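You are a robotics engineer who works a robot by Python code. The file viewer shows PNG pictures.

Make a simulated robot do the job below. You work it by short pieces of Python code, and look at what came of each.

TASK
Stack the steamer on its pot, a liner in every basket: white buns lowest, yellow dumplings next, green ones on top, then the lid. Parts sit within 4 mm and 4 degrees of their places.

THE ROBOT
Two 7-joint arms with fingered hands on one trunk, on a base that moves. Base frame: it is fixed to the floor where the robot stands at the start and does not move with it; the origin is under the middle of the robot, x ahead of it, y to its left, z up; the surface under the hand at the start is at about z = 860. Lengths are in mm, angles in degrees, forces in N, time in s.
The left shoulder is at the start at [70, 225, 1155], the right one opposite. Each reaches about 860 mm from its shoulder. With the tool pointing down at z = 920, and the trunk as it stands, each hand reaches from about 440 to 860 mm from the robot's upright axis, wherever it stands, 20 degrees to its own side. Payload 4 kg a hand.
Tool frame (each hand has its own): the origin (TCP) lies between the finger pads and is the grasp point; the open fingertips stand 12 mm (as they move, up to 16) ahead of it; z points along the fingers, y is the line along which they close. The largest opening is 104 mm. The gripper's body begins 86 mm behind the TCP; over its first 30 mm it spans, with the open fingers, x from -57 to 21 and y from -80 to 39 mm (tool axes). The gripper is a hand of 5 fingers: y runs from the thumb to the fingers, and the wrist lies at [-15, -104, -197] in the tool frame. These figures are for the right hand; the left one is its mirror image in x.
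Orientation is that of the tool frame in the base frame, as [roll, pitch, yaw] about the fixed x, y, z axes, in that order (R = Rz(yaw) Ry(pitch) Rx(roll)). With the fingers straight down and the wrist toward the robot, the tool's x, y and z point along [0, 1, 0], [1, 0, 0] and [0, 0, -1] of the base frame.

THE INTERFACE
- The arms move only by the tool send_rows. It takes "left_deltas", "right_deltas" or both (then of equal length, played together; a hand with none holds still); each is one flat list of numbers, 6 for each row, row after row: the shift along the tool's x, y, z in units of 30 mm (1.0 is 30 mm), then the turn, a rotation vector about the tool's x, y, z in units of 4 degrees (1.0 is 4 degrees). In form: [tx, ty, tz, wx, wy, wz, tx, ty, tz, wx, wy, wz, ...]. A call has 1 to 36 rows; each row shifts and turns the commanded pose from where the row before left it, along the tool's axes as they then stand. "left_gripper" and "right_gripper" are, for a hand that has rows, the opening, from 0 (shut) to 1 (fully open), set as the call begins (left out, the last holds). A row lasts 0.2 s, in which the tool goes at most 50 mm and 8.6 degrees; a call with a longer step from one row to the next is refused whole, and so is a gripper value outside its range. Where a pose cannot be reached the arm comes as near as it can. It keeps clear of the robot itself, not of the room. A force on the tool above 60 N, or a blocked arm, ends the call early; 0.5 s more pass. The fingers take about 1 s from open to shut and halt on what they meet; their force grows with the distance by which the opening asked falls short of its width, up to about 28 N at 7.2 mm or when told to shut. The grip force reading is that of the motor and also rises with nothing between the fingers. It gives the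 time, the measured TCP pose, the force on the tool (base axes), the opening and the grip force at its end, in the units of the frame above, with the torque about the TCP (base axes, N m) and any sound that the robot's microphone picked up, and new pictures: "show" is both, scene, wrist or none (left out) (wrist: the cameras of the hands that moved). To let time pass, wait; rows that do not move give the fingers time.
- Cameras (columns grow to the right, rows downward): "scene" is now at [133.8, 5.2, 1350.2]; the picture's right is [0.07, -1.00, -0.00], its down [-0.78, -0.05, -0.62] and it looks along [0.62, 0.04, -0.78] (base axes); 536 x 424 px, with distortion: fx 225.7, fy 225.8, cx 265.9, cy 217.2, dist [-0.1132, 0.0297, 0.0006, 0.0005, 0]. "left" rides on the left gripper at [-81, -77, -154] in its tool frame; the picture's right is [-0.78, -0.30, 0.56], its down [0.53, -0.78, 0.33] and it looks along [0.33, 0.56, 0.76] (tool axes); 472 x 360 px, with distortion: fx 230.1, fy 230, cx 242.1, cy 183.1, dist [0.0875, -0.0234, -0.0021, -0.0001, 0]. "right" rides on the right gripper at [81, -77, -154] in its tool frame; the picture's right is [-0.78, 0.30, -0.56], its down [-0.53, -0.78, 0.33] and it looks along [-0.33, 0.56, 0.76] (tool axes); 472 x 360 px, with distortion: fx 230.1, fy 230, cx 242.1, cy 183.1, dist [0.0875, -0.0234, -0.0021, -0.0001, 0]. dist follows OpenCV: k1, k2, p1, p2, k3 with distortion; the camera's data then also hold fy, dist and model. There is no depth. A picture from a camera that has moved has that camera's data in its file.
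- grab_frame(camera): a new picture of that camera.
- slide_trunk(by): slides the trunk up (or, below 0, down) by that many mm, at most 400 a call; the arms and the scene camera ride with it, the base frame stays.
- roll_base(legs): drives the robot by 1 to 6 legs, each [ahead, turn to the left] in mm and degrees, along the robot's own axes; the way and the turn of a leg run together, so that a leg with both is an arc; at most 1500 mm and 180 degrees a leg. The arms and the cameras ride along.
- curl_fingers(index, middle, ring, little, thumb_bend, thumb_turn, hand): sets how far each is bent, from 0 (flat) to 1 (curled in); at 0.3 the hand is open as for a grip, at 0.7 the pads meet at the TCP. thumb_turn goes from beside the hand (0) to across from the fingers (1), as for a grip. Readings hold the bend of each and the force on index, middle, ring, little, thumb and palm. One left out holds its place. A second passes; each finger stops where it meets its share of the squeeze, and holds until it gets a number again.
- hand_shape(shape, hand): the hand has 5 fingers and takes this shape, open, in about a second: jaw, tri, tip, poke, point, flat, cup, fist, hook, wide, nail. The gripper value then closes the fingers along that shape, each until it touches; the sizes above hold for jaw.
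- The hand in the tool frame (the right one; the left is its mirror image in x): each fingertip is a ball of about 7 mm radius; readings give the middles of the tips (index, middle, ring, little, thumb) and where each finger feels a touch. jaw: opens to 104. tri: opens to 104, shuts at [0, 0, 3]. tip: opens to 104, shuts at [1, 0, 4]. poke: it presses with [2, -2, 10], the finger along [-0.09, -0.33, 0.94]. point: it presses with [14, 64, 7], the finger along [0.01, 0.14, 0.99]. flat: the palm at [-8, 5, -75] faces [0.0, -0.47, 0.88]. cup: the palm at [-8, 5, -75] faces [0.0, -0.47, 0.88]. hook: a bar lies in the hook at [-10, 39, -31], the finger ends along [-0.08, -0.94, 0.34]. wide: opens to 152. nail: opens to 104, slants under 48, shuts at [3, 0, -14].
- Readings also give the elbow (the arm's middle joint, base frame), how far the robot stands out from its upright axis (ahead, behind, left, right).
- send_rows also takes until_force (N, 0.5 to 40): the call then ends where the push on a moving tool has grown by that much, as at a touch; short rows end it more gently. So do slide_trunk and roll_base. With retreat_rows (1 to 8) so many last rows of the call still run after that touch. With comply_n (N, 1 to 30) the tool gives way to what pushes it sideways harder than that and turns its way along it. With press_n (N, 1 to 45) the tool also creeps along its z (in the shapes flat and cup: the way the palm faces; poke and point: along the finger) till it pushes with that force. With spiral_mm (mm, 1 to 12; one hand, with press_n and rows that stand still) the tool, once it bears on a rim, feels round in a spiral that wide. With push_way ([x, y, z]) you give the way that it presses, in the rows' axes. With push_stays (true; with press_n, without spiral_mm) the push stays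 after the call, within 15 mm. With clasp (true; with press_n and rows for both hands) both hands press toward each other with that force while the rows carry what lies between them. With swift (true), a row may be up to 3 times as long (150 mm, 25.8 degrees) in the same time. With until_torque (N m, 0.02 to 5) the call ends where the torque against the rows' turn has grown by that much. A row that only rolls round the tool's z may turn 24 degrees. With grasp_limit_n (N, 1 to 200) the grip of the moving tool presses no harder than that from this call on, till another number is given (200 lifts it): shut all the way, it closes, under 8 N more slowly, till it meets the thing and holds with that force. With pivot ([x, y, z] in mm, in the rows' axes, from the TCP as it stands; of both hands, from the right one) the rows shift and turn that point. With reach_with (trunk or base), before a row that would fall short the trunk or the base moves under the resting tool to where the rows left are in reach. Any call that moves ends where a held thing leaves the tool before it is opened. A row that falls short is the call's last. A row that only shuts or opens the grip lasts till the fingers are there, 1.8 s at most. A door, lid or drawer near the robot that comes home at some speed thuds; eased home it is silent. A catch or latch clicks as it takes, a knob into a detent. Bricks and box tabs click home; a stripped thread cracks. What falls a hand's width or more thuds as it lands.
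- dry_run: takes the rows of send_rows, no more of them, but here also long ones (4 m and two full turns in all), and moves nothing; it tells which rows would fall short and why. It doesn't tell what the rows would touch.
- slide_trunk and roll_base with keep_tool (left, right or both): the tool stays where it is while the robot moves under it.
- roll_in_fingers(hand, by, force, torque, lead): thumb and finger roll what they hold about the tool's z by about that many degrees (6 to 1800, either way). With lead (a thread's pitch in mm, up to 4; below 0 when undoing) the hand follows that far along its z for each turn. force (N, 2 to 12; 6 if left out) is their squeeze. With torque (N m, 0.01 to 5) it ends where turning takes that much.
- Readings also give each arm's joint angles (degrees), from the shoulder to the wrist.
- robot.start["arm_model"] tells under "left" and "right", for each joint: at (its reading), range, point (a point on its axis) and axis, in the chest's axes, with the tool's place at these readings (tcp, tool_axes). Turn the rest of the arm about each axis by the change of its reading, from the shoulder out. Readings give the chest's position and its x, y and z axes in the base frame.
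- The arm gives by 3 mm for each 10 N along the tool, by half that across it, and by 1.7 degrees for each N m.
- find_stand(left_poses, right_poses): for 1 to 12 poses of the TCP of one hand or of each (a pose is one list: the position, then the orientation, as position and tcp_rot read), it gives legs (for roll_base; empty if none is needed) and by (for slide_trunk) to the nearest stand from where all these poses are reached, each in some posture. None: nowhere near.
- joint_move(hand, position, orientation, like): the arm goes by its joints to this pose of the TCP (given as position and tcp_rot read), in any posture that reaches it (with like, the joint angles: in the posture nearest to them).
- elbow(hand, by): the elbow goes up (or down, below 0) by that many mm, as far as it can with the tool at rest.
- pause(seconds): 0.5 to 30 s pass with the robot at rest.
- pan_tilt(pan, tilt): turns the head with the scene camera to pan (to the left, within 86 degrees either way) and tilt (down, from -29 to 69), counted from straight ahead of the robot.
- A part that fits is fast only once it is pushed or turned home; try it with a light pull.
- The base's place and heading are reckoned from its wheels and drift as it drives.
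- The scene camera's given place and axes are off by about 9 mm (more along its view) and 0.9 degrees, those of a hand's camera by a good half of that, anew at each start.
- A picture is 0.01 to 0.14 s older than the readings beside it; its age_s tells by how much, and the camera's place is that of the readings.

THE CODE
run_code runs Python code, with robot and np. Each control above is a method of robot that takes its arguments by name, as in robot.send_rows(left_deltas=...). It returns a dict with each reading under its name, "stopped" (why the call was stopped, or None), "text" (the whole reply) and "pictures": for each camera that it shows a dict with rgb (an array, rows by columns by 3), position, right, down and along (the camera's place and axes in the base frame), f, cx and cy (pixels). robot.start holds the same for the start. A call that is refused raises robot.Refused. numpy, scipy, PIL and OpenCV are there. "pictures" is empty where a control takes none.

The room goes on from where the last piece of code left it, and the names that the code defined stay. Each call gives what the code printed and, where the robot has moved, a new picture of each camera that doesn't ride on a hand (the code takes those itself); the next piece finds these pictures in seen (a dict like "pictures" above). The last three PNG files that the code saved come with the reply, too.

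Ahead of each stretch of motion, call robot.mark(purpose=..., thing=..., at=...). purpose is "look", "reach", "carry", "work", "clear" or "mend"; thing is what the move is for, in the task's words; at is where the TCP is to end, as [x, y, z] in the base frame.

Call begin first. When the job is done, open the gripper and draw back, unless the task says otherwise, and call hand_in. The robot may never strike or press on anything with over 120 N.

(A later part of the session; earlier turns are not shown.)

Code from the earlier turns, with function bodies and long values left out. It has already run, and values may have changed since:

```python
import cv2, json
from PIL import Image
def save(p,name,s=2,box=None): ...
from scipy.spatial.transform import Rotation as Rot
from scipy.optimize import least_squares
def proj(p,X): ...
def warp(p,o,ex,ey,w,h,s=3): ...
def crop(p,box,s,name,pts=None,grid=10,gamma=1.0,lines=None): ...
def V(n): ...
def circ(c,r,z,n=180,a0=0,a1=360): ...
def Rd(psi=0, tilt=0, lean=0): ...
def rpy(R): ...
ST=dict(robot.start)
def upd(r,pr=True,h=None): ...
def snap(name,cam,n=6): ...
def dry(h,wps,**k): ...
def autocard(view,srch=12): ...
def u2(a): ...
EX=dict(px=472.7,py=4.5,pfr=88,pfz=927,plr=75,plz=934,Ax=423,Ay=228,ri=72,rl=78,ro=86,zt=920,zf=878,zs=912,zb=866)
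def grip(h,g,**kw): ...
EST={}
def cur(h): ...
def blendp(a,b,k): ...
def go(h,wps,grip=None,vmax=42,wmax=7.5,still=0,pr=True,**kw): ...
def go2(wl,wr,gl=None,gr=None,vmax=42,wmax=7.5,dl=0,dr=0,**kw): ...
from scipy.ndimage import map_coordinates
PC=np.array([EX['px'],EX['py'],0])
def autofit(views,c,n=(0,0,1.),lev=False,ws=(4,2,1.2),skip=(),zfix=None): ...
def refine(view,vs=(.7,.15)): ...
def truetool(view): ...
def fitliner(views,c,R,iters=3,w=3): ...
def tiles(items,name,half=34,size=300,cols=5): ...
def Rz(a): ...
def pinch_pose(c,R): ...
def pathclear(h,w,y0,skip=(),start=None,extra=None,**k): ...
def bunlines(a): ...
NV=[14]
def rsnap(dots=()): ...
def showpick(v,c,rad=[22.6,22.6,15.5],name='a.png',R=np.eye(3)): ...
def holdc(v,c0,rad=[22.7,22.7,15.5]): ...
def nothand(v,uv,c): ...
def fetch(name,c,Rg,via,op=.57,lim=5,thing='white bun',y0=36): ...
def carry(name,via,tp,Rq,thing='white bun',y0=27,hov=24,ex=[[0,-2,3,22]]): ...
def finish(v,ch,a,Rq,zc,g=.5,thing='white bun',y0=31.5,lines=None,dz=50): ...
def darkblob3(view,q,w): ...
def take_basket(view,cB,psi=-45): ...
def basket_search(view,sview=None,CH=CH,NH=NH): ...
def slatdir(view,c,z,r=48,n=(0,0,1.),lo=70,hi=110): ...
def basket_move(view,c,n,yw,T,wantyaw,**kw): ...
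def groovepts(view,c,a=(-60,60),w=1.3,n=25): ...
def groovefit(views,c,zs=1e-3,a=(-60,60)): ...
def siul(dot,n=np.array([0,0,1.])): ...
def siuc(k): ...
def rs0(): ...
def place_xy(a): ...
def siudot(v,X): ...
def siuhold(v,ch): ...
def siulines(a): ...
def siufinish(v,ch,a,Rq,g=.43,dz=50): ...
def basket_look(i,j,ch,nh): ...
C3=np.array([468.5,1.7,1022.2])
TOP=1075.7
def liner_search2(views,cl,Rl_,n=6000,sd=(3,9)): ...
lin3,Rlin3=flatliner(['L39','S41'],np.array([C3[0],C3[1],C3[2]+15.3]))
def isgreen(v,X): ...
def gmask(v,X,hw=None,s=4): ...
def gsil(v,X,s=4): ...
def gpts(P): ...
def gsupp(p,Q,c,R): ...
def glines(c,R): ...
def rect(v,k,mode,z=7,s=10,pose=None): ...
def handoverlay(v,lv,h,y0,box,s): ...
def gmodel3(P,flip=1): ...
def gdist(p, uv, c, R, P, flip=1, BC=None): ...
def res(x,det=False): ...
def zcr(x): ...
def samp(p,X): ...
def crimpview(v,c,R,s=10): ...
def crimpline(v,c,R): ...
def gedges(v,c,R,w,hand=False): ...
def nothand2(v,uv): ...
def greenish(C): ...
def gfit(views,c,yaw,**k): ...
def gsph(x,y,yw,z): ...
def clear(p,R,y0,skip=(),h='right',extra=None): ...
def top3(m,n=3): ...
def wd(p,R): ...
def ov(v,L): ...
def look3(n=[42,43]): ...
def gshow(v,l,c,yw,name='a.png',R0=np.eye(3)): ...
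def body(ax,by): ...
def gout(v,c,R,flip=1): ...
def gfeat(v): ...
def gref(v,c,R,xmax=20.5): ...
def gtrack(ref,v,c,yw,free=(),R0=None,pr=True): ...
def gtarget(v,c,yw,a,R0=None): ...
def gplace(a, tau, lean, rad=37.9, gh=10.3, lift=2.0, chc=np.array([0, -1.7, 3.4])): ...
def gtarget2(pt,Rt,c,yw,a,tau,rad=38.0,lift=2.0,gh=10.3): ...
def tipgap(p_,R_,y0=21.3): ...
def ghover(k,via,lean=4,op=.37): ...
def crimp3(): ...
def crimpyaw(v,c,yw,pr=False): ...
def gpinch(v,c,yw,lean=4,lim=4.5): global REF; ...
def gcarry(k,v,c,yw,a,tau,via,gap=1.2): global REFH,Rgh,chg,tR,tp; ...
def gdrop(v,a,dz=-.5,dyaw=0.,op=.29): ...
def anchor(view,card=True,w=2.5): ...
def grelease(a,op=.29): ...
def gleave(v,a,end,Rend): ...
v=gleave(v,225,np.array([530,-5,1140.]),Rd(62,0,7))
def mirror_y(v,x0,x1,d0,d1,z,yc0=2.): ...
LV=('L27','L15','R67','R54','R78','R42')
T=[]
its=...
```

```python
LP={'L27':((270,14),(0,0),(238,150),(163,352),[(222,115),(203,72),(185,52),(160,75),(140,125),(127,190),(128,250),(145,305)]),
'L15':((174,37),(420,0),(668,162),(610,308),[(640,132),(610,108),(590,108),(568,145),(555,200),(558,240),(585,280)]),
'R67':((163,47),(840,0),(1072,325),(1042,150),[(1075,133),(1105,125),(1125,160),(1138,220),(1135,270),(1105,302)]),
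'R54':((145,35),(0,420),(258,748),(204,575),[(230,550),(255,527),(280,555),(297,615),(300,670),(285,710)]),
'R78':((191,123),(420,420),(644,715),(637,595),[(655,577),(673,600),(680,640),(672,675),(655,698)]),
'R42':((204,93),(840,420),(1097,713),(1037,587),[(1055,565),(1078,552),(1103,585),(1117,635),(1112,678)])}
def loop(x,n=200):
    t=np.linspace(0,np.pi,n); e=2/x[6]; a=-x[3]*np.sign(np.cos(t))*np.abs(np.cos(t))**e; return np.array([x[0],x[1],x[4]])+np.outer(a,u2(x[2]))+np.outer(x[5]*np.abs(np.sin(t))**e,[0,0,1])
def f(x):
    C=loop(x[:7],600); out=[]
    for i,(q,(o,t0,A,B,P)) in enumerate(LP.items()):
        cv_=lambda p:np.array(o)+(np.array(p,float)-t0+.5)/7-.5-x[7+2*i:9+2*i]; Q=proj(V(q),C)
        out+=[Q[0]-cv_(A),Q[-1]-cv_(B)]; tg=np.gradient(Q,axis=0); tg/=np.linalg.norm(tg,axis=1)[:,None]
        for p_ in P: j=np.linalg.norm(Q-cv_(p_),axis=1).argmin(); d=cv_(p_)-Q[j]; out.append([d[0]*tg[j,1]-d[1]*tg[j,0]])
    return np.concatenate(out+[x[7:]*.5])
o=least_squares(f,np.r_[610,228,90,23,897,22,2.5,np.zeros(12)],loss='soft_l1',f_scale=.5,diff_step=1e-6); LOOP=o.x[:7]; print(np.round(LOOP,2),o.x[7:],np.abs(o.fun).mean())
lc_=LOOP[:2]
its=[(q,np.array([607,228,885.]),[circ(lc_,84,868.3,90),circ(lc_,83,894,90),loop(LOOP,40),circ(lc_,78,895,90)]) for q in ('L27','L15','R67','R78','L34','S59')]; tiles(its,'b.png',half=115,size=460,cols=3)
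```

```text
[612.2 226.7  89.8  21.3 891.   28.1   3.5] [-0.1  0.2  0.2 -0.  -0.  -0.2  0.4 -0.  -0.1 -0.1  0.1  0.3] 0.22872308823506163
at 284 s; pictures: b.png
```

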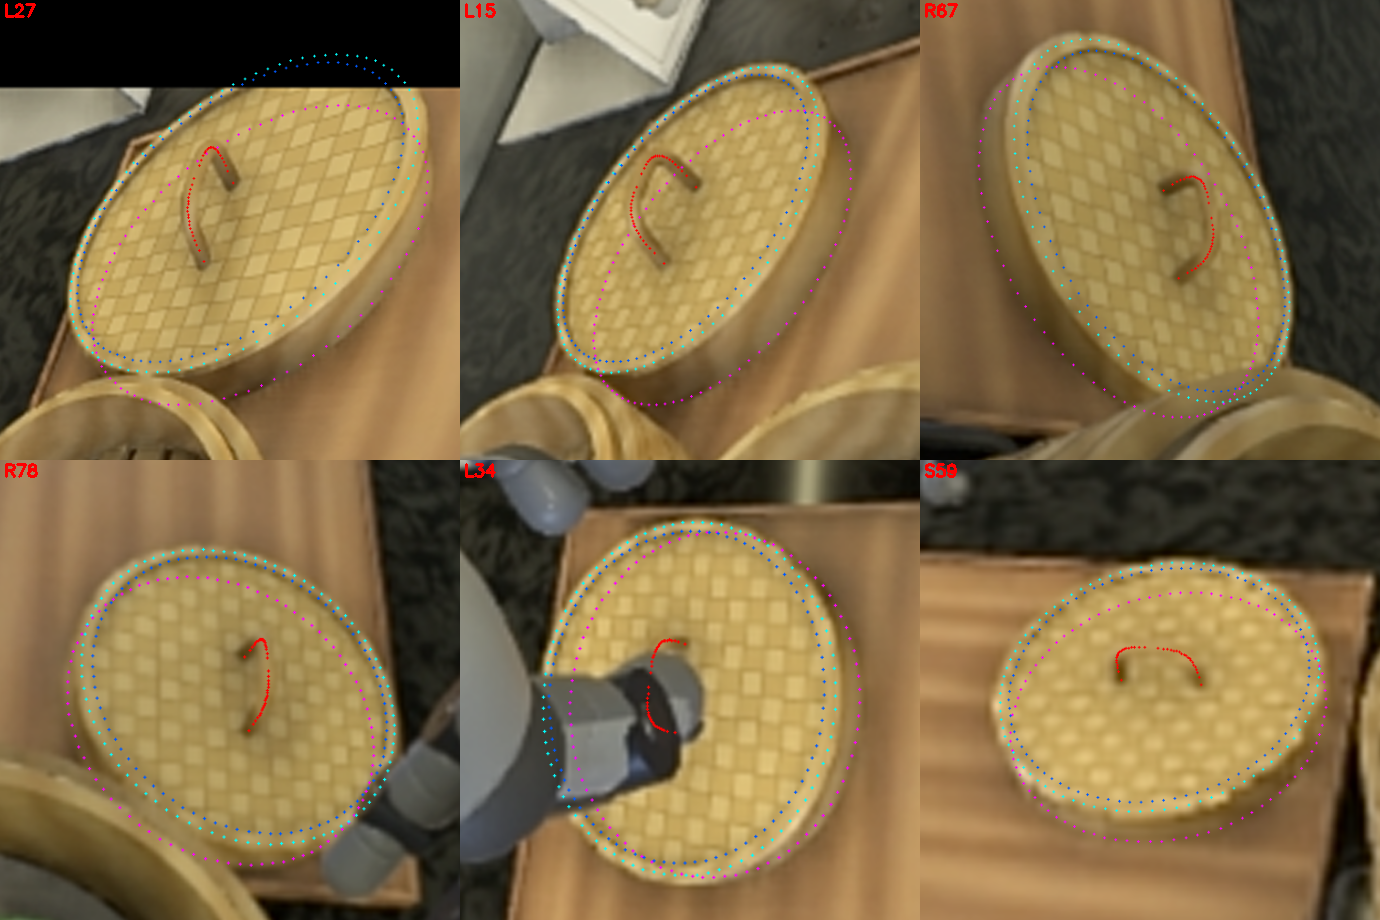

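```python
LT=np.array([LOOP[0],LOOP[1],LOOP[4]+LOOP[5]]); Rg=Rd(LOOP[2]-90); g=LT+[0,0,-1.8+3.5]+Rg@[0,.6,0]
EST['left']=blendp(EST['left'],truetool('L58'),.7)
wl=[([560,228,1080],Rd(-18)),(g+[0,0,70],Rg),(g+[0,0,24],Rg,25)]
wr=[([505,-120,1175],Rd(62,0,3)),([470,-245,1190],Rd(60))]
pathclear('left',wl,40); pathclear('right',wr,22); go2(wl,wr,dry=True)
robot.mark(purpose='reach',thing='lid',at=g.tolist())
r=upd(robot.hand_shape(shape='tip',hand='left'),h='left')
r=go2(wl,wr,gl=.25); print(r['left_fingertips'])
snap('L59','left'); snap('R97','right'); snap('S60','scene'); NV[0]=97
for q in ('L59','R97','S60'): autocard(q,8); refine(q)
pt,Rt=truetool('L59'); print(pt,rpy(Rt),Rt.T@(LT+[0,0,24]-pt))
crop(V('L59'),(120,100,360,300),5,'a.png',grid=20,lines=[proj(V('L59'),q) for q in (loop(LOOP,60),circ(lc_,78,894,120))]); save(V('R97'),'b.png',2)
```

```text
12 rows; nearest [('stack', (49.8, 11)), ('card', (88.9, 11)), ('p45', (89.8, 11)), ('p135', (107.9, 11))]
8 rows; nearest [('stack', (53.9, 0)), ('p315', (67.8, 0)), ('p45', (74.3, 0)), ('p225', (90.8, 0))]
every row is in reach
left fingertips at the last pose, as now bent (base frame): [[637.0, 218.0, 941.0], [637.0, 235.0, 941.0], [607.0, 252.0, 1000.0], [606.0, 263.0, 1007.0], [590.0, 227.0, 942.0]]
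right fingertips at the last pose, as now bent (base frame): [[481.0, -226.0, 1186.0], [476.0, -253.0, 1236.0], [488.0, -263.0, 1245.0], [497.0, -270.0, 1251.0], [459.0, -265.0, 1186.0]]
t 285.0 stopped: None
  left [449.7, 232.4, 1190.8] [-179.9, -0.1, 30.0] F [-0.2, -0.5, -0.2] T [0.03, 0.01, 0.02] w 93.2 gf 0.0 ff [0.1, 0.0, 0.0, 0.1, 0.1, 0.0] elb [243.7, 478.7, 1172.2]
t 287.9 stopped: None
  left [612.5, 227.3, 942.8] [179.9, 0.1, 89.8] F [0.5, 0.9, 0.4] T [-0.01, -0.03, 0.01] w 22.1 gf 0.0 ff [0.0, 0.1, 0.1, 0.0, 0.0, 0.0] elb [252.9, 402.8, 1075.9]
  right [470.0, -245.0, 1189.7] [179.8, 0.0, 150.0] F [-0.3, 0.0, -0.6] T [0.04, -0.01, 0.01] w 31.4 gf 0.0 ff [0.0, 0.1, 0.0, 0.0, 0.0, 0.0] elb [191.1, -531.6, 1321.4]
[[-0.1, 19.4, 3.5], [9.2, -4.3, -46.8], [25.0, -7.2, -54.8], [36.4, -8.8, -62.3], [0.3, -21.3, 3.9]]
L59 card matches 1
R97 card matches 16
R97 adj [0.18, 0.05, 0.1, -0.01, 0.07, 0.08] 16
S60 card matches 58
S60 adj [0.01, -0.01, -0.15, -0.0, 0.02, -0.02] 58
[614.5 226.9 943.5] [-180.     0.2   89.8] [-0.2 -2.3  0.5]
at 288 s; pictures: scene, a.png, b.png
```

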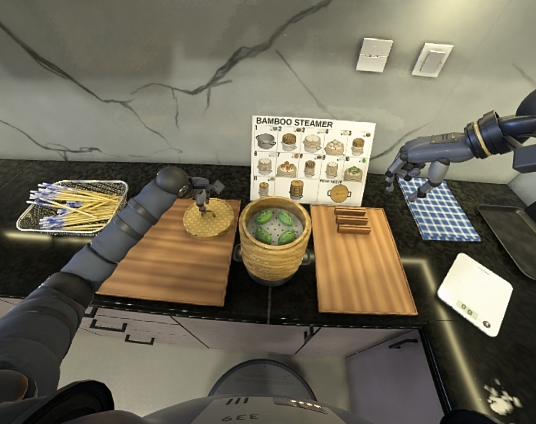

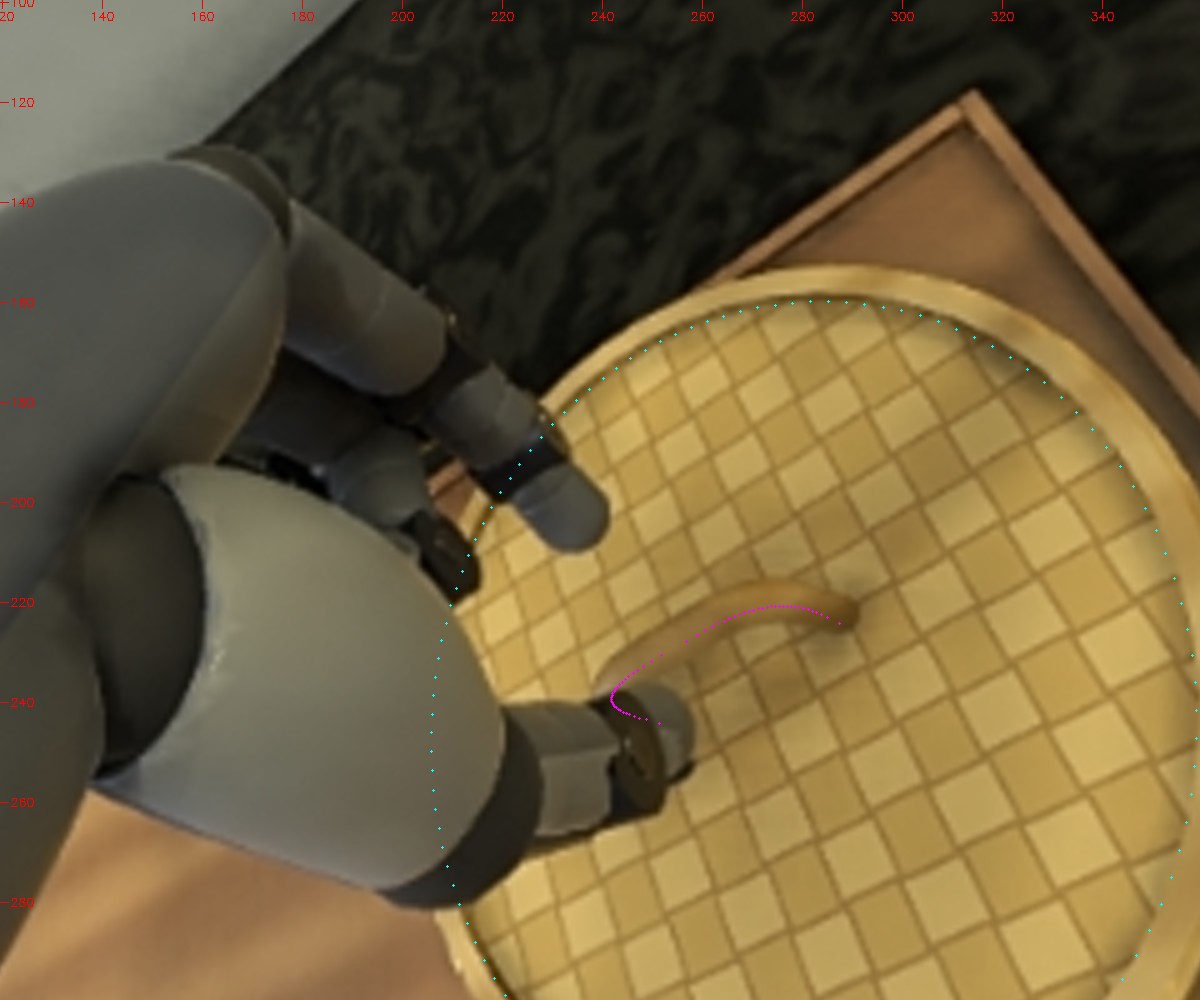

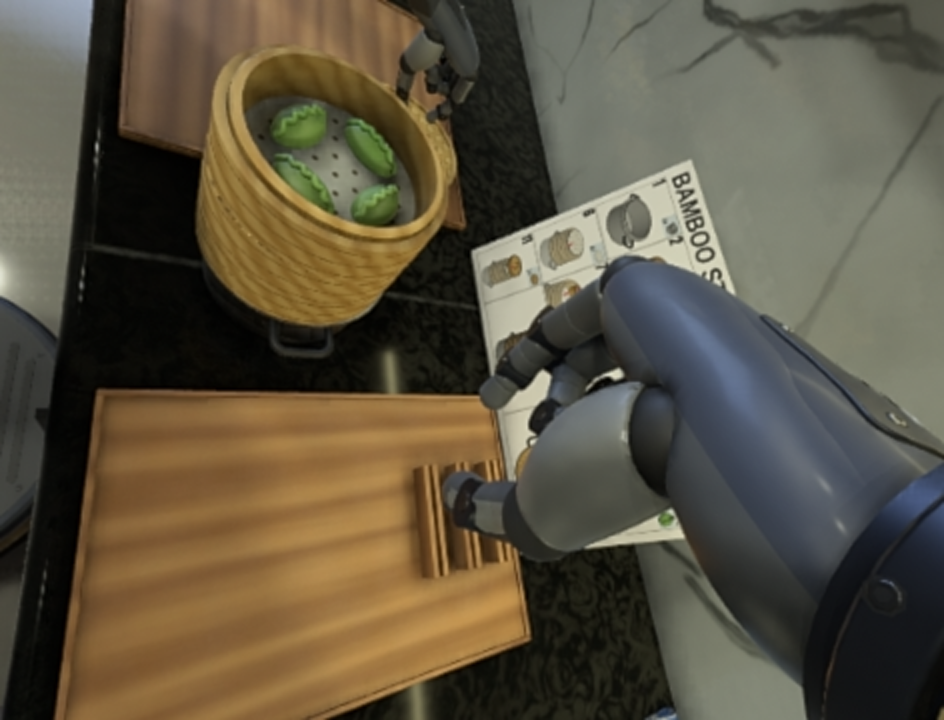

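```python
print(EST['left'], truetool('L59'), g, Rg, LOOP)
```

```text
(array([612.7, 226.9, 944.1]), array([[ 0.,  1.,  0.],
       [ 1., -0., -0.],
       [-0.,  0., -1.]])) (array([614.5, 226.9, 943.5]), array([[ 0.,  1., -0.],
       [ 1., -0., -0.],
       [-0., -0., -1.]])) [612.8 226.7 920.7] [[ 0.  1.  0.]
 [ 1. -0.  0.]
 [ 0.  0. -1.]] [612.2 226.7  89.8  21.3 891.   28.1   3.5]
at 288 s; pictures: none, as the robot has not moved
```

```python
print({k:v for k,v in ST.items() if k.startswith('left')})
p=V('L59'); save(p,'a.png',2)
q=proj(p,LT)[0]
crop(p,(q[0]-60,q[1]-70,q[0]+60,q[1]+50),7,'b.png',lines=[proj(p,loop(LOOP,40))],pts=proj(p,[g]))
```

```text
{'left_position': [612.5, 227.3, 942.8], 'left_tcp_rot': [179.9, 0.1, 89.8], 'left_ft_force': [0.5, 0.9, 0.4], 'left_ft_torque': [-0.01, -0.03, 0.01], 'left_width': 22.1, 'left_gripper_force': 0.0, 'left_shape': 'tip', 'left_bend': [0.6, 0.93, 0.95, 0.96, 0.62, 1.0], 'left_finger forces': [0.0, 0.1, 0.1, 0.0, 0.0, 0.0], 'left_fingertips': [[-0.1, 19.4, 3.5], [9.2, -4.3, -46.8], [25.0, -7.2, -54.8], [36.4, -8.8, -62.3], [0.3, -21.3, 3.9]], 'left_joint angles': [37.2, 34.8, -37.6, 94.9, 28.4, -73.9, 34.5], 'left_elbow': [252.9, 402.8, 1075.9], "left joints allow a turn about the tool's z of": [120.0, -80.0], 'left_mean force': [-0.32, -0.09, 0.08], 'left_touch': [[-9.2, 5.7, 2.9], [8.0, 6.4, 2.3], None, None, [-1.5, -7.9, 3.6]]}
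at 288 s; pictures: a.png, b.png
```

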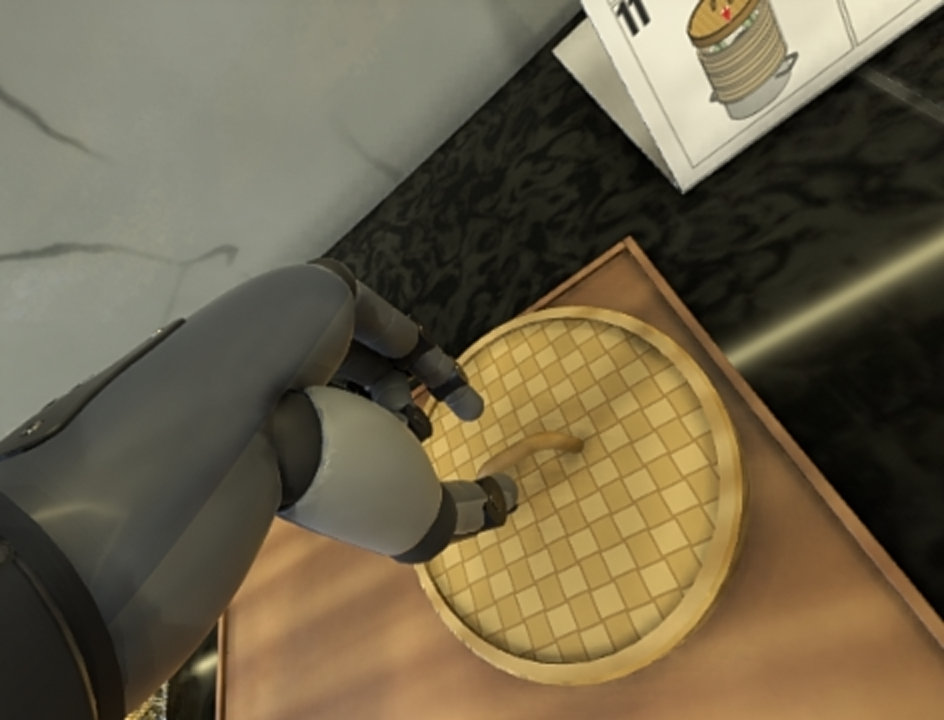

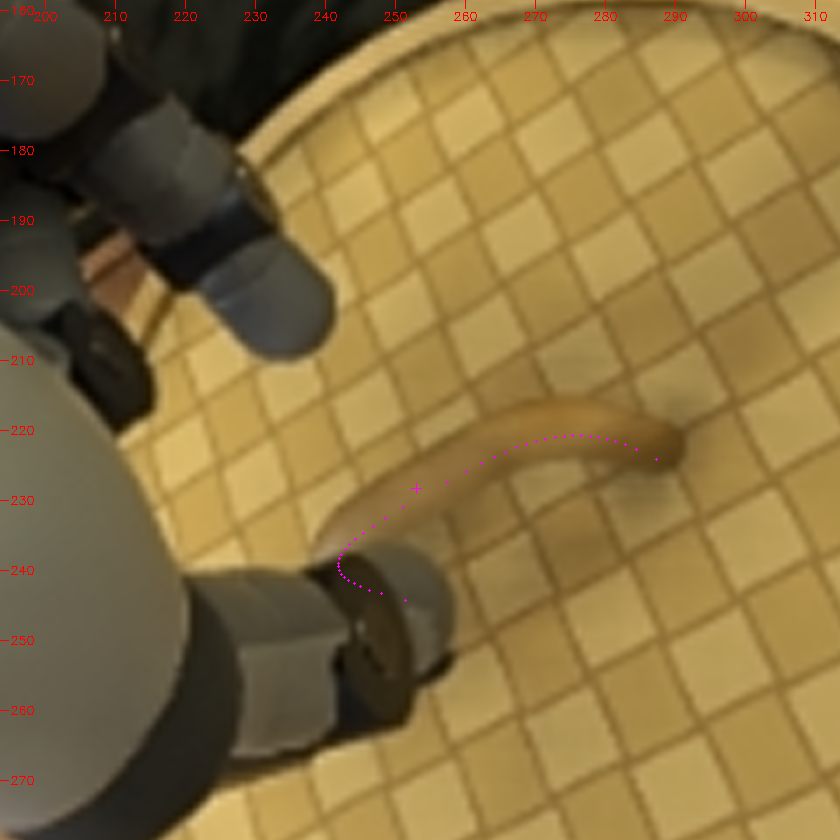

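```python
EST['left']=blendp(EST['left'],truetool('L59'),.8)
robot.mark(purpose='reach',thing='lid',at=[float(v) for v in g])
r=go('left',[(g,Rg,14)])
r=grip('left',0.0,grasp_limit_n=10)
print(r['text'])
p=snap('L60','left'); p=V('L60'); q=proj(p,LT)[0]
save(p,'a.png',2)
crop(p,(q[0]-60,q[1]-60,q[0]+60,q[1]+60),7,'b.png',lines=[proj(p,loop(LOOP,40))],pts=proj(p,[g]))
print(truetool('L60'))
```

```text
t 288.8 stopped: None
  left [612.8, 226.2, 919.3] [179.9, 0.1, 89.8] F [-0.6, -0.1, -0.1] T [-0.02, -0.01, -0.01] w 22.1 gf 0.0 ff [0.0, 0.0, 0.0, 0.0, 0.0, 0.0] elb [244.3, 400.1, 1068.0]
t 290.3 stopped: None
  left [613.0, 226.3, 919.2] [179.9, 0.1, 89.8] F [0.1, -0.6, 0.0] T [0.0, -0.01, 0.0] w 4.2 gf 9.9 ff [8.9, 0.0, 0.0, 0.1, 8.9, 0.0] elb [244.3, 400.1, 1068.0]
   left_touch [[-1.0, 4.0, 3.1], None, None, None, [0.3, -4.1, 1.6]]
   tips [[-1.7, 8.9, 4.4], [8.9, -2.9, -52.6], [24.9, -6.3, -59.3], [34.2, -7.7, -66.5], [0.2, -9.1, 1.7]]
time: 290.3
left_position: [613.0, 226.3, 919.2]
left_tcp_rot: [179.9, 0.1, 89.8]
left_ft_force: [0.1, -0.6, 0.0]
left_mean force: [0.17, -0.19, 0.18]
left_ft_torque: [0.0, -0.01, 0.0]
left_width: 4.2
left_gripper_force: 9.9
left_shape: tip
left_bend: [0.68, 0.96, 0.98, 1.0, 0.68, 1.0]
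left_finger forces: [8.9, 0.0, 0.0, 0.1, 8.9, 0.0]
left_fingertips: [[-1.7, 8.9, 4.4], [8.9, -2.9, -52.6], [24.9, -6.3, -59.3], [34.2, -7.7, -66.5], [0.2, -9.1, 1.7]]
left_touch: [[-1.0, 4.0, 3.1], -, -, -, [0.3, -4.1, 1.6]]
left_joint angles: [35.3, 34.2, -38.2, 93.1, 26.7, -70.8, 34.6]
left_elbow: [244.3, 400.1, 1068.0]
right_position: [469.9, -245.0, 1189.8]
right_tcp_rot: [179.8, 0.0, 150.0]
right_ft_force: [0.6, -0.4, 0.6]
right_mean force: [-0.07, -0.07, 0.1]
right_ft_torque: [-0.01, 0.01, -0.01]
right_width: 31.4
right_gripper_force: 0.0
right_shape: tip
right_bend: [0.58, 0.93, 0.95, 0.96, 0.58, 1.0]
right_finger forces: [0.0, 0.0, 0.0, 0.0, 0.1, 0.0]
right_fingertips: [[-0.7, 22.3, 4.2], [-9.0, -4.1, -46.8], [-24.8, -6.6, -55.3], [-36.5, -7.3, -61.7], [-0.4, -22.7, 2.3]]
right_joint angles: [107.7, 71.0, -92.5, 111.7, 112.8, -65.8, -19.8]
right_elbow: [191.1, -531.6, 1321.4]
left joints allow a turn about the tool's z of: [120.0, -140.0]
trunk travel left (down, up): [-782.0, 158.0]
robot x, y, heading: [-3.3, -1.0, 0.1]
stands out: [655.0, 270.0, 481.0, 599.0]
chest position: [-0.7, 1.1, 1285.5]
chest axes: [[1.0, 0.0, -0.0002], [0.0, 1.0, 0.0], [0.0002, 0.0, 1.0]]
head pan, tilt: [3.7, 51.3]
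(array([612. , 227.7, 919.7]), array([[ 0.,  1.,  0.],
       [ 1., -0., -0.],
       [-0.,  0., -1.]]))
at 290 s; pictures: scene, a.png, b.png
```

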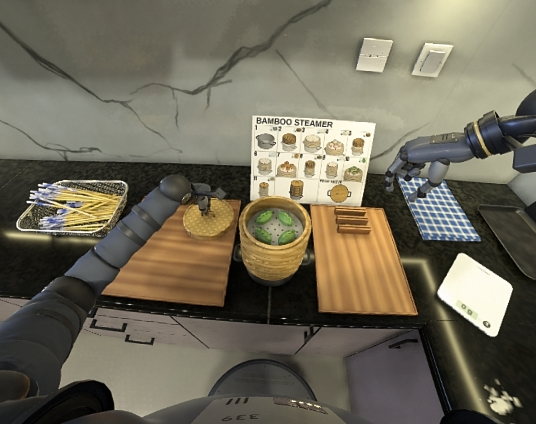

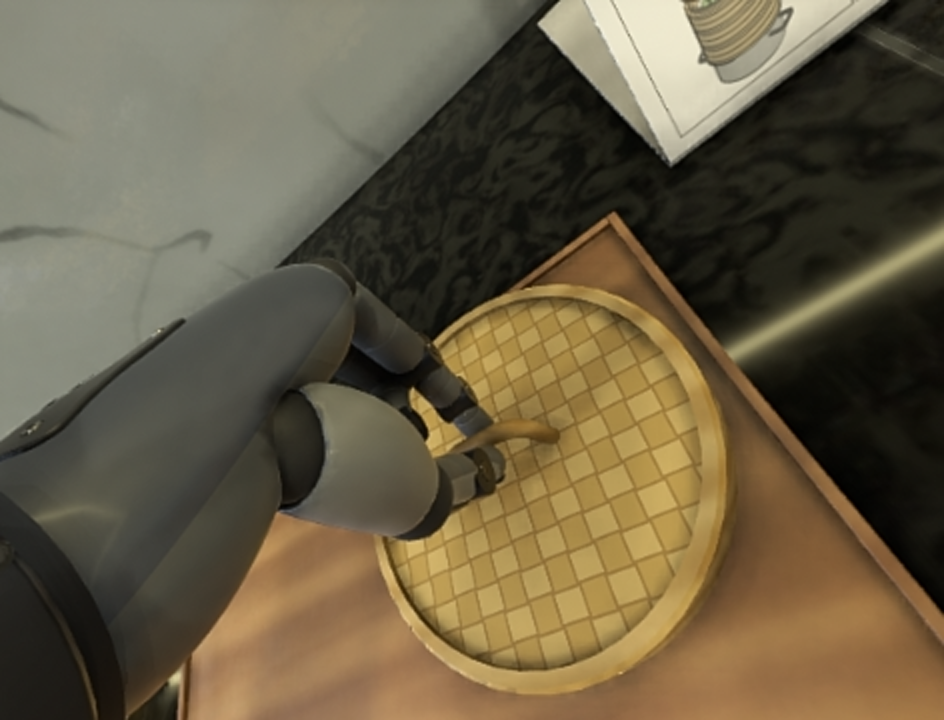

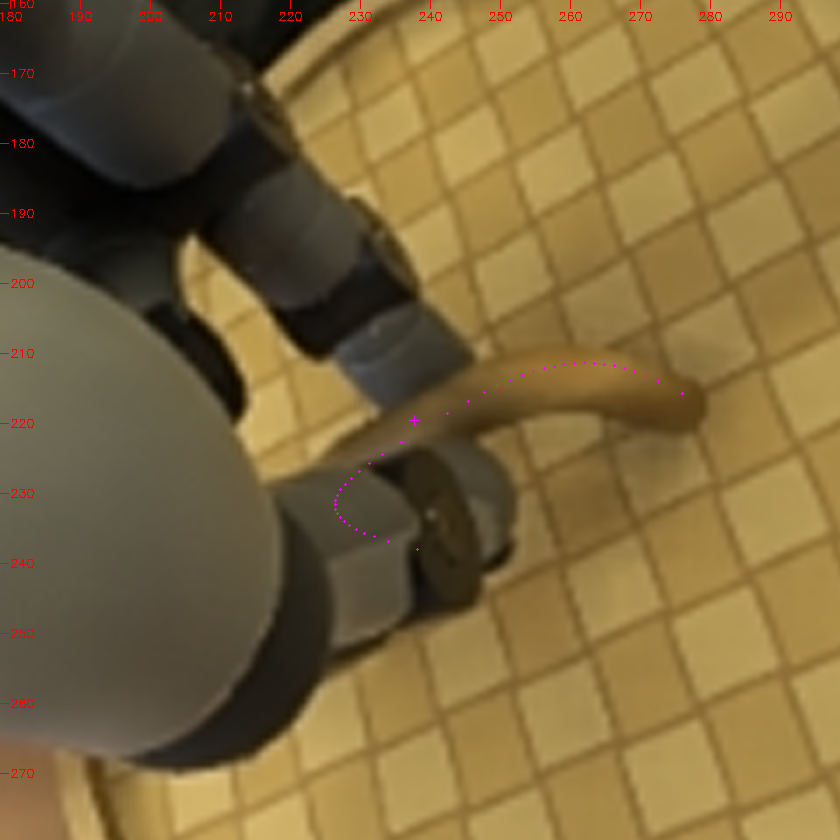

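```python
L0=np.array([612.2,226.7,891.0])
def lidtex(p,c,R,h=95,s=4):
    a=np.arange(-h,h,1/s); U,W=np.meshgrid(-a,-a)   # rows: -x, cols: -y
    X=c+np.stack([W.ravel(),U.ravel(),0*U.ravel()],1)@R.T
    uv=proj(p,X).reshape(len(a),len(a),2).astype(np.float32)
    return cv2.remap(np.asarray(p['rgb']).astype(np.float32),uv[...,0],uv[...,1],cv2.INTER_CUBIC)
A=lidtex(V('L59'),L0,np.eye(3)); B=lidtex(V('L60'),L0,np.eye(3))
Image.fromarray(np.clip(np.hstack([A,B]),0,255).astype(np.uint8)).save('a.png')
```

```text
at 290 s; pictures: a.png
```

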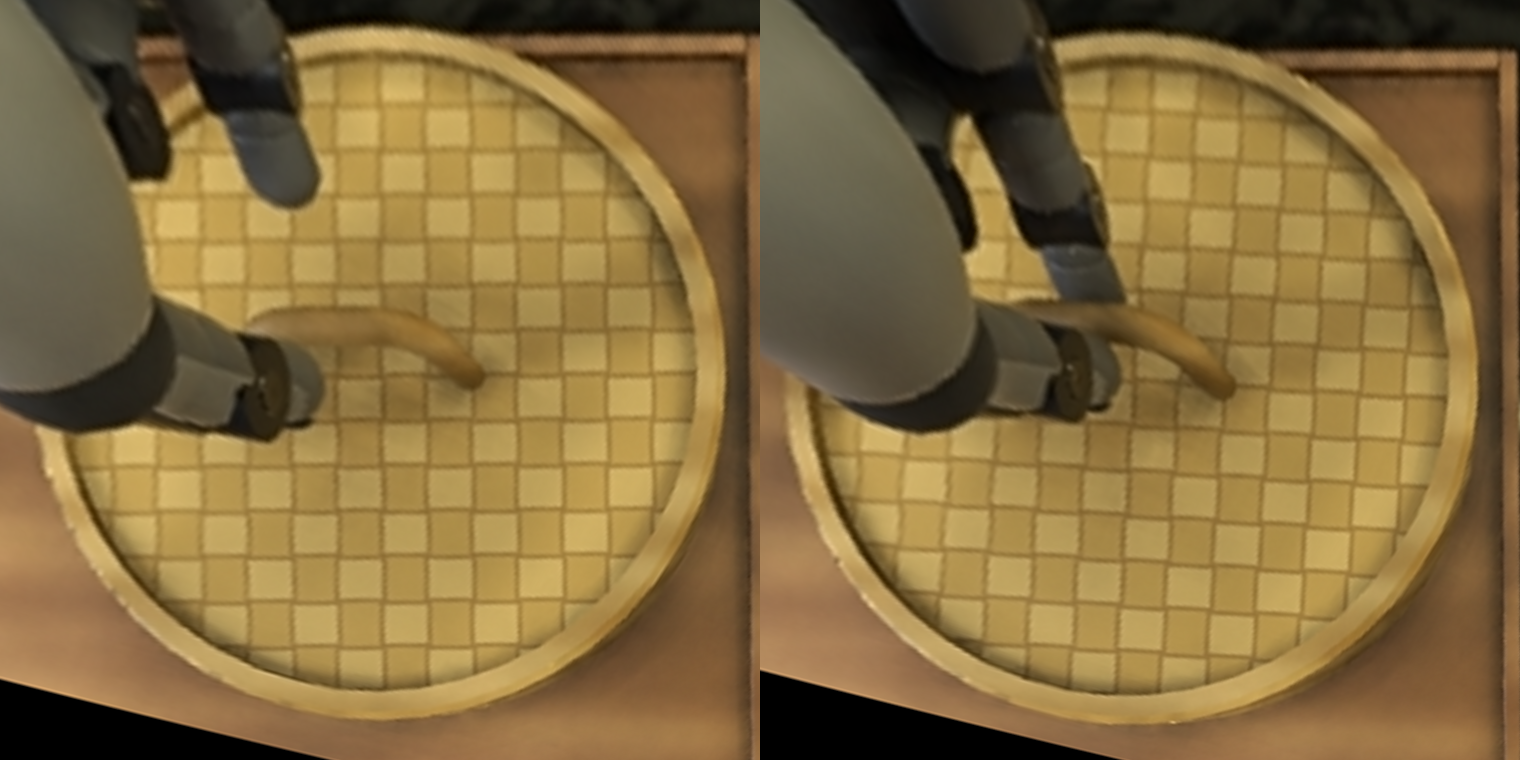

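```python
from scipy.ndimage import gaussian_filter
LS=2; LH=80
_a=np.arange(-LH,LH,1/LS); _U,_W=np.meshgrid(-_a,-_a); LG=np.stack([_W,_U,0*_U],-1)
def lidim(p,c,R):
    uv=proj(p,c+LG.reshape(-1,3)@R.T).reshape(LG.shape[:2]+(2,))
    im=np.asarray(p['rgb']).astype(float)
    g_=np.log(im.mean(2)+5)
    o=map_coordinates(g_,[uv[...,1],uv[...,0]],order=3,mode='nearest').reshape(LG.shape[:2])
    col=np.stack([map_coordinates(im[...,k],[uv[...,1],uv[...,0]],order=1,mode='constant') for k in range(3)],-1)
    return o,col
def lidmask(p,c,R,col):
    m=(col[...,0]-col[...,2])/(col[...,0]+1)>0.38
    m&=col[...,1]/(col[...,0]+1)>0.72
    m&=np.linalg.norm(LG[...,:2],axis=-1)<71
    # loop shadowed region
    lp=c+(loop(LOOP,80)-L0)@R.T; n=R[:,2]; d=lp-p['position']; X=p['position']+d*(((c-p['position'])@n)/(d@n))[:,None]; Xl=(X-c)@R
    from scipy.spatial import cKDTree
    m&=cKDTree(Xl[:,:2]).query(LG[...,:2].reshape(-1,2))[0].reshape(m.shape)>7
    return cv2.erode(m.astype(np.uint8),np.ones((7,7),np.uint8))>0
def hp(o,m,s1,s2):
    w=m.astype(float); f=lambda s:gaussian_filter(o*w,s)/np.maximum(gaussian_filter(w,s),1e-3)
    return f(s1)-f(s2)
REFo,REFc=lidim(V('L59'),L0,np.eye(3)); REFm=lidmask(V('L59'),L0,np.eye(3),REFc)
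def lidfit(view,c,R,free=(0,1,2,3,4,5),pr=True,scales=(4,2,1)):
    p=V(view); c=np.array(c,float)
    for s1 in scales:
        o,col=lidim(p,c,R); m=lidmask(p,c,R,col)&REFm; ref=hp(REFo,m,s1,14)[m]; ref=ref/ref.std()
        def pose(x):
            z=np.zeros(6); z[list(free)]=x; return c+z[:3],Rot.from_rotvec(np.radians(z[3:])).as_matrix()@R
        def res(x):
            a=hp(lidim(p,*pose(x))[0],m,s1,14)[m]; return (a/a.std()-ref)[::3]
        s=least_squares(lambda x:res(x-10),np.full(len(free),10.),diff_step=.005,loss='soft_l1',f_scale=.5,max_nfev=15); c,R=pose(s.x-10)
    if pr: print(view,'lid c',np.round(c,1).tolist(),'rot xyz',np.round(Rot.from_matrix(R).as_euler('xyz',degrees=True),2).tolist(),'rms',round(float(np.sqrt((s.fun**2).mean())),3),'n',int(m.sum()))
    return c,R
cl,Rl=lidfit('L60',L0+[-1,0,0],Rz(-3))
def inhand(view,c,R):
    tp,tR=truetool(view); return tR.T@(c-tp),tR.T@R
LH0=inhand('L60',cl,Rl); print(LH0[0].round(1))
Image.fromarray(np.clip(np.hstack([A,lidtex(V('L60'),cl,Rl)]),0,255).astype(np.uint8)).save('a.png')
```

```text
L60 lid c [610.9, 228.5, 891.1] rot xyz [-0.64, 0.57, -3.86] rms 0.806 n 43460
[ 0.9 -1.1 28.6]
at 290 s; pictures: a.png
```

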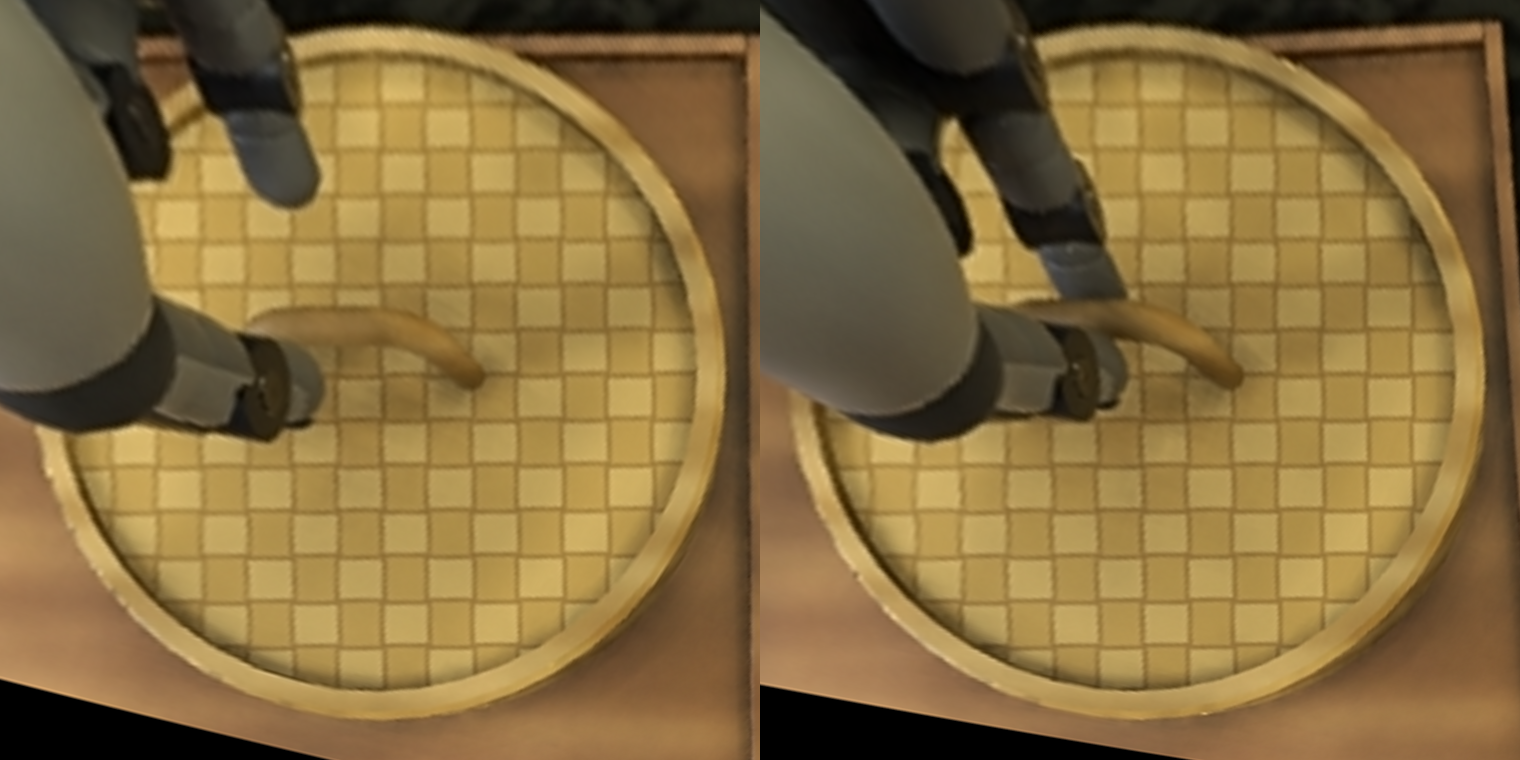

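```python
def lidfit(view,c,R,free=(0,1,2,3,4,5),pr=True,scales=((4,12),(2,7),(1,4))):
    p=V(view); c=np.array(c,float)
    for s1,s2 in scales:
        o,col=lidim(p,c,R); m=lidmask(p,c,R,col)&REFm; ref=hp(REFo,m,s1,s2)[m]; ref=ref/ref.std()
        def pose(x):
            z=np.zeros(6); z[list(free)]=x; return c+z[:3],Rot.from_rotvec(np.radians(z[3:])).as_matrix()@R
        def res(x):
            a=hp(lidim(p,*pose(x))[0],m,s1,s2)[m]; return (a/a.std()-ref)[::3]
        s=least_squares(lambda x:res(x-10),np.full(len(free),10.),diff_step=.005,loss='soft_l1',f_scale=.5,max_nfev=15); c,R=pose(s.x-10)
    if pr: print(view,'lid c',np.round(c,1).tolist(),'rot xyz',np.round(Rot.from_matrix(R).as_euler('xyz',degrees=True),2).tolist(),'rms',round(float(np.sqrt((s.fun**2).mean())),3),'n',int(m.sum()))
    return c,R
cl,Rl=lidfit('L60',cl,Rl); LH0=inhand('L60',cl,Rl); print(LH0[0].round(1))
o,col=lidim(V('L60'),cl,Rl); m=lidmask(V('L60'),cl,Rl,col)&REFm
im=np.hstack([hp(REFo,m,1,4)*m,hp(o,m,1,4)*m]); save(np.repeat(np.clip(128+im*900,0,255)[...,None],3,2),'a.png',2)
tgtp=np.array([468.6,2.2,1150.])
dry('left',[(cur('left')[0]+[0,0,30],Rg),((590,215,1075),Rd(2)),((545,140,1150),Rd(3.5)),(tgtp,Rd(4))])
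```

```text
L60 lid c [611.0, 228.6, 891.0] rot xyz [-0.31, 0.44, -3.79] rms 0.666 n 43456
[ 1.  -1.1 28.7]
every row is in reach
left fingertips at the last pose, as now bent (base frame): [[477.0, 2.0, 1147.0], [463.0, 11.0, 1203.0], [459.0, 26.0, 1211.0], [457.0, 36.0, 1217.0], [459.0, 1.0, 1149.0]]
at 290 s; pictures: scene, a.png
```

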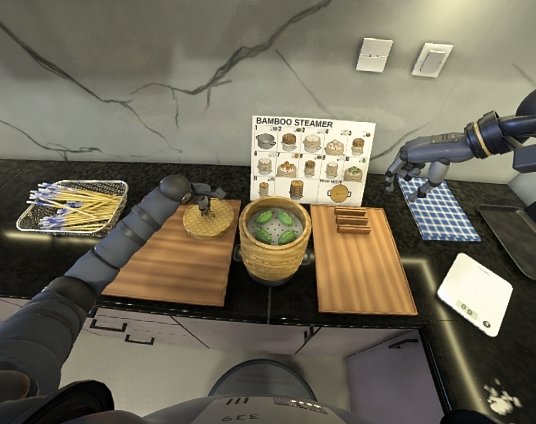

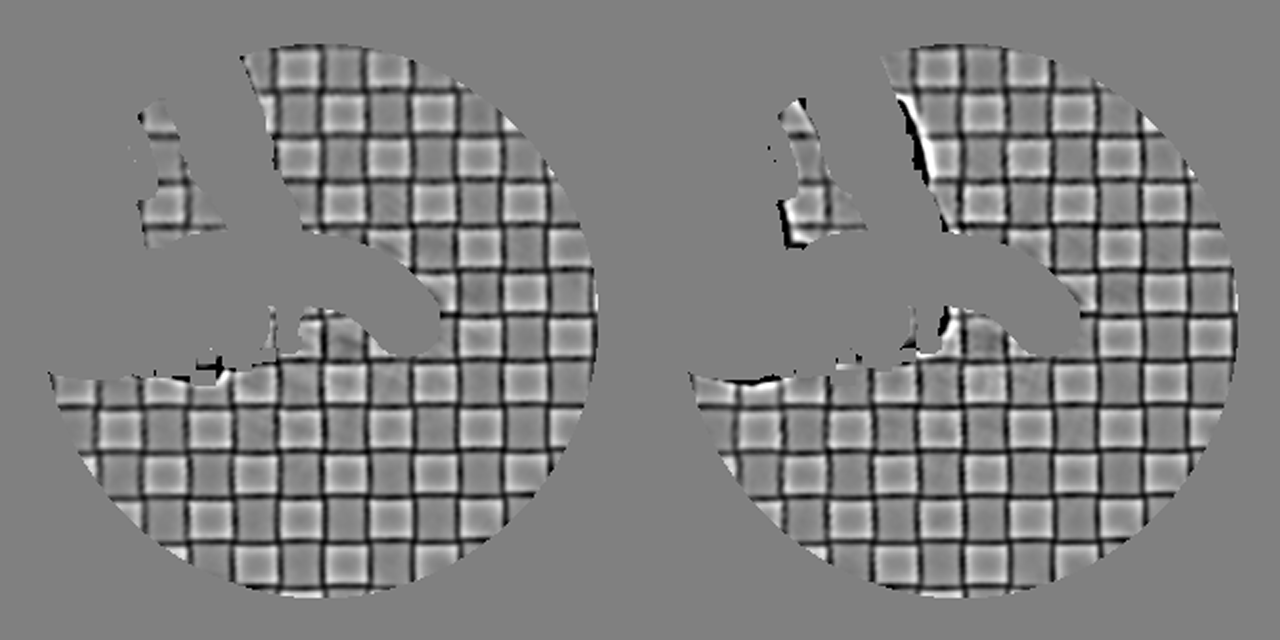

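```python
_lm=lidmask
def lidmask(p,c,R,col):
    b=col[...,0]; m=b>0.55*np.median(b[np.linalg.norm(LG[...,:2]-[-35,-25],axis=-1)<25])
    return _lm(p,c,R,col)&(cv2.erode(m.astype(np.uint8),np.ones((11,11),np.uint8))>0)
REFm=lidmask(V('L59'),L0,np.eye(3),REFc)
cl,Rl=lidfit('L60',cl,Rl,scales=((1,4),)); LH0=inhand('L60',cl,Rl)
robot.mark(purpose='carry',thing='lid',at=[468.6,2.2,1119.5])
r=go('left',[(cur('left')[0]+[0,0,8],Rg,12),(cur('left')[0]+[0,0,35],Rd(0.3),25)])
print(r['left_fingertips'],r.get('left_mean force'))
snap('L61','left'); tp,tR=truetool('L61')
cl,Rl=lidfit('L61',tp+tR@LH0[0],tR@LH0[1]); LH1=inhand('L61',cl,Rl); print(LH1[0].round(1),tp.round(1))
save(V('L61'),'a.png',2)
Image.fromarray(np.clip(np.hstack([A,lidtex(V('L61'),cl,Rl)]),0,255).astype(np.uint8)).save('b.png')
```

```text
L60 lid c [611.0, 228.7, 891.0] rot xyz [-0.19, 0.39, -3.8] rms 0.252 n 41089
t 291.4 stopped: None
  left [611.9, 226.7, 955.6] [180.0, -0.3, 90.1] F [0.6, 0.5, -0.6] T [0.0, -0.02, 0.03] w 2.2 gf 9.7 ff [1.6, 0.0, 0.0, 0.0, 1.6, 0.1] elb [254.0, 402.7, 1078.1]
   left_touch [[-1.0, 2.2, -1.3], None, None, None, [-0.4, -0.7, -0.5]]
[[-2.1, 6.0, 2.7], [8.2, -4.1, -50.0], [24.9, -7.6, -58.7], [36.5, -8.0, -63.6], [0.3, -7.4, 1.9]] None
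L61 lid c [611.0, 226.0, 936.9] rot xyz [1.28, 0.75, -5.47] rms 0.224 n 39560
[-1.5 -0.7 19.4] [611.7 227.4 956.3]
at 291 s; pictures: scene, a.png, b.png
```

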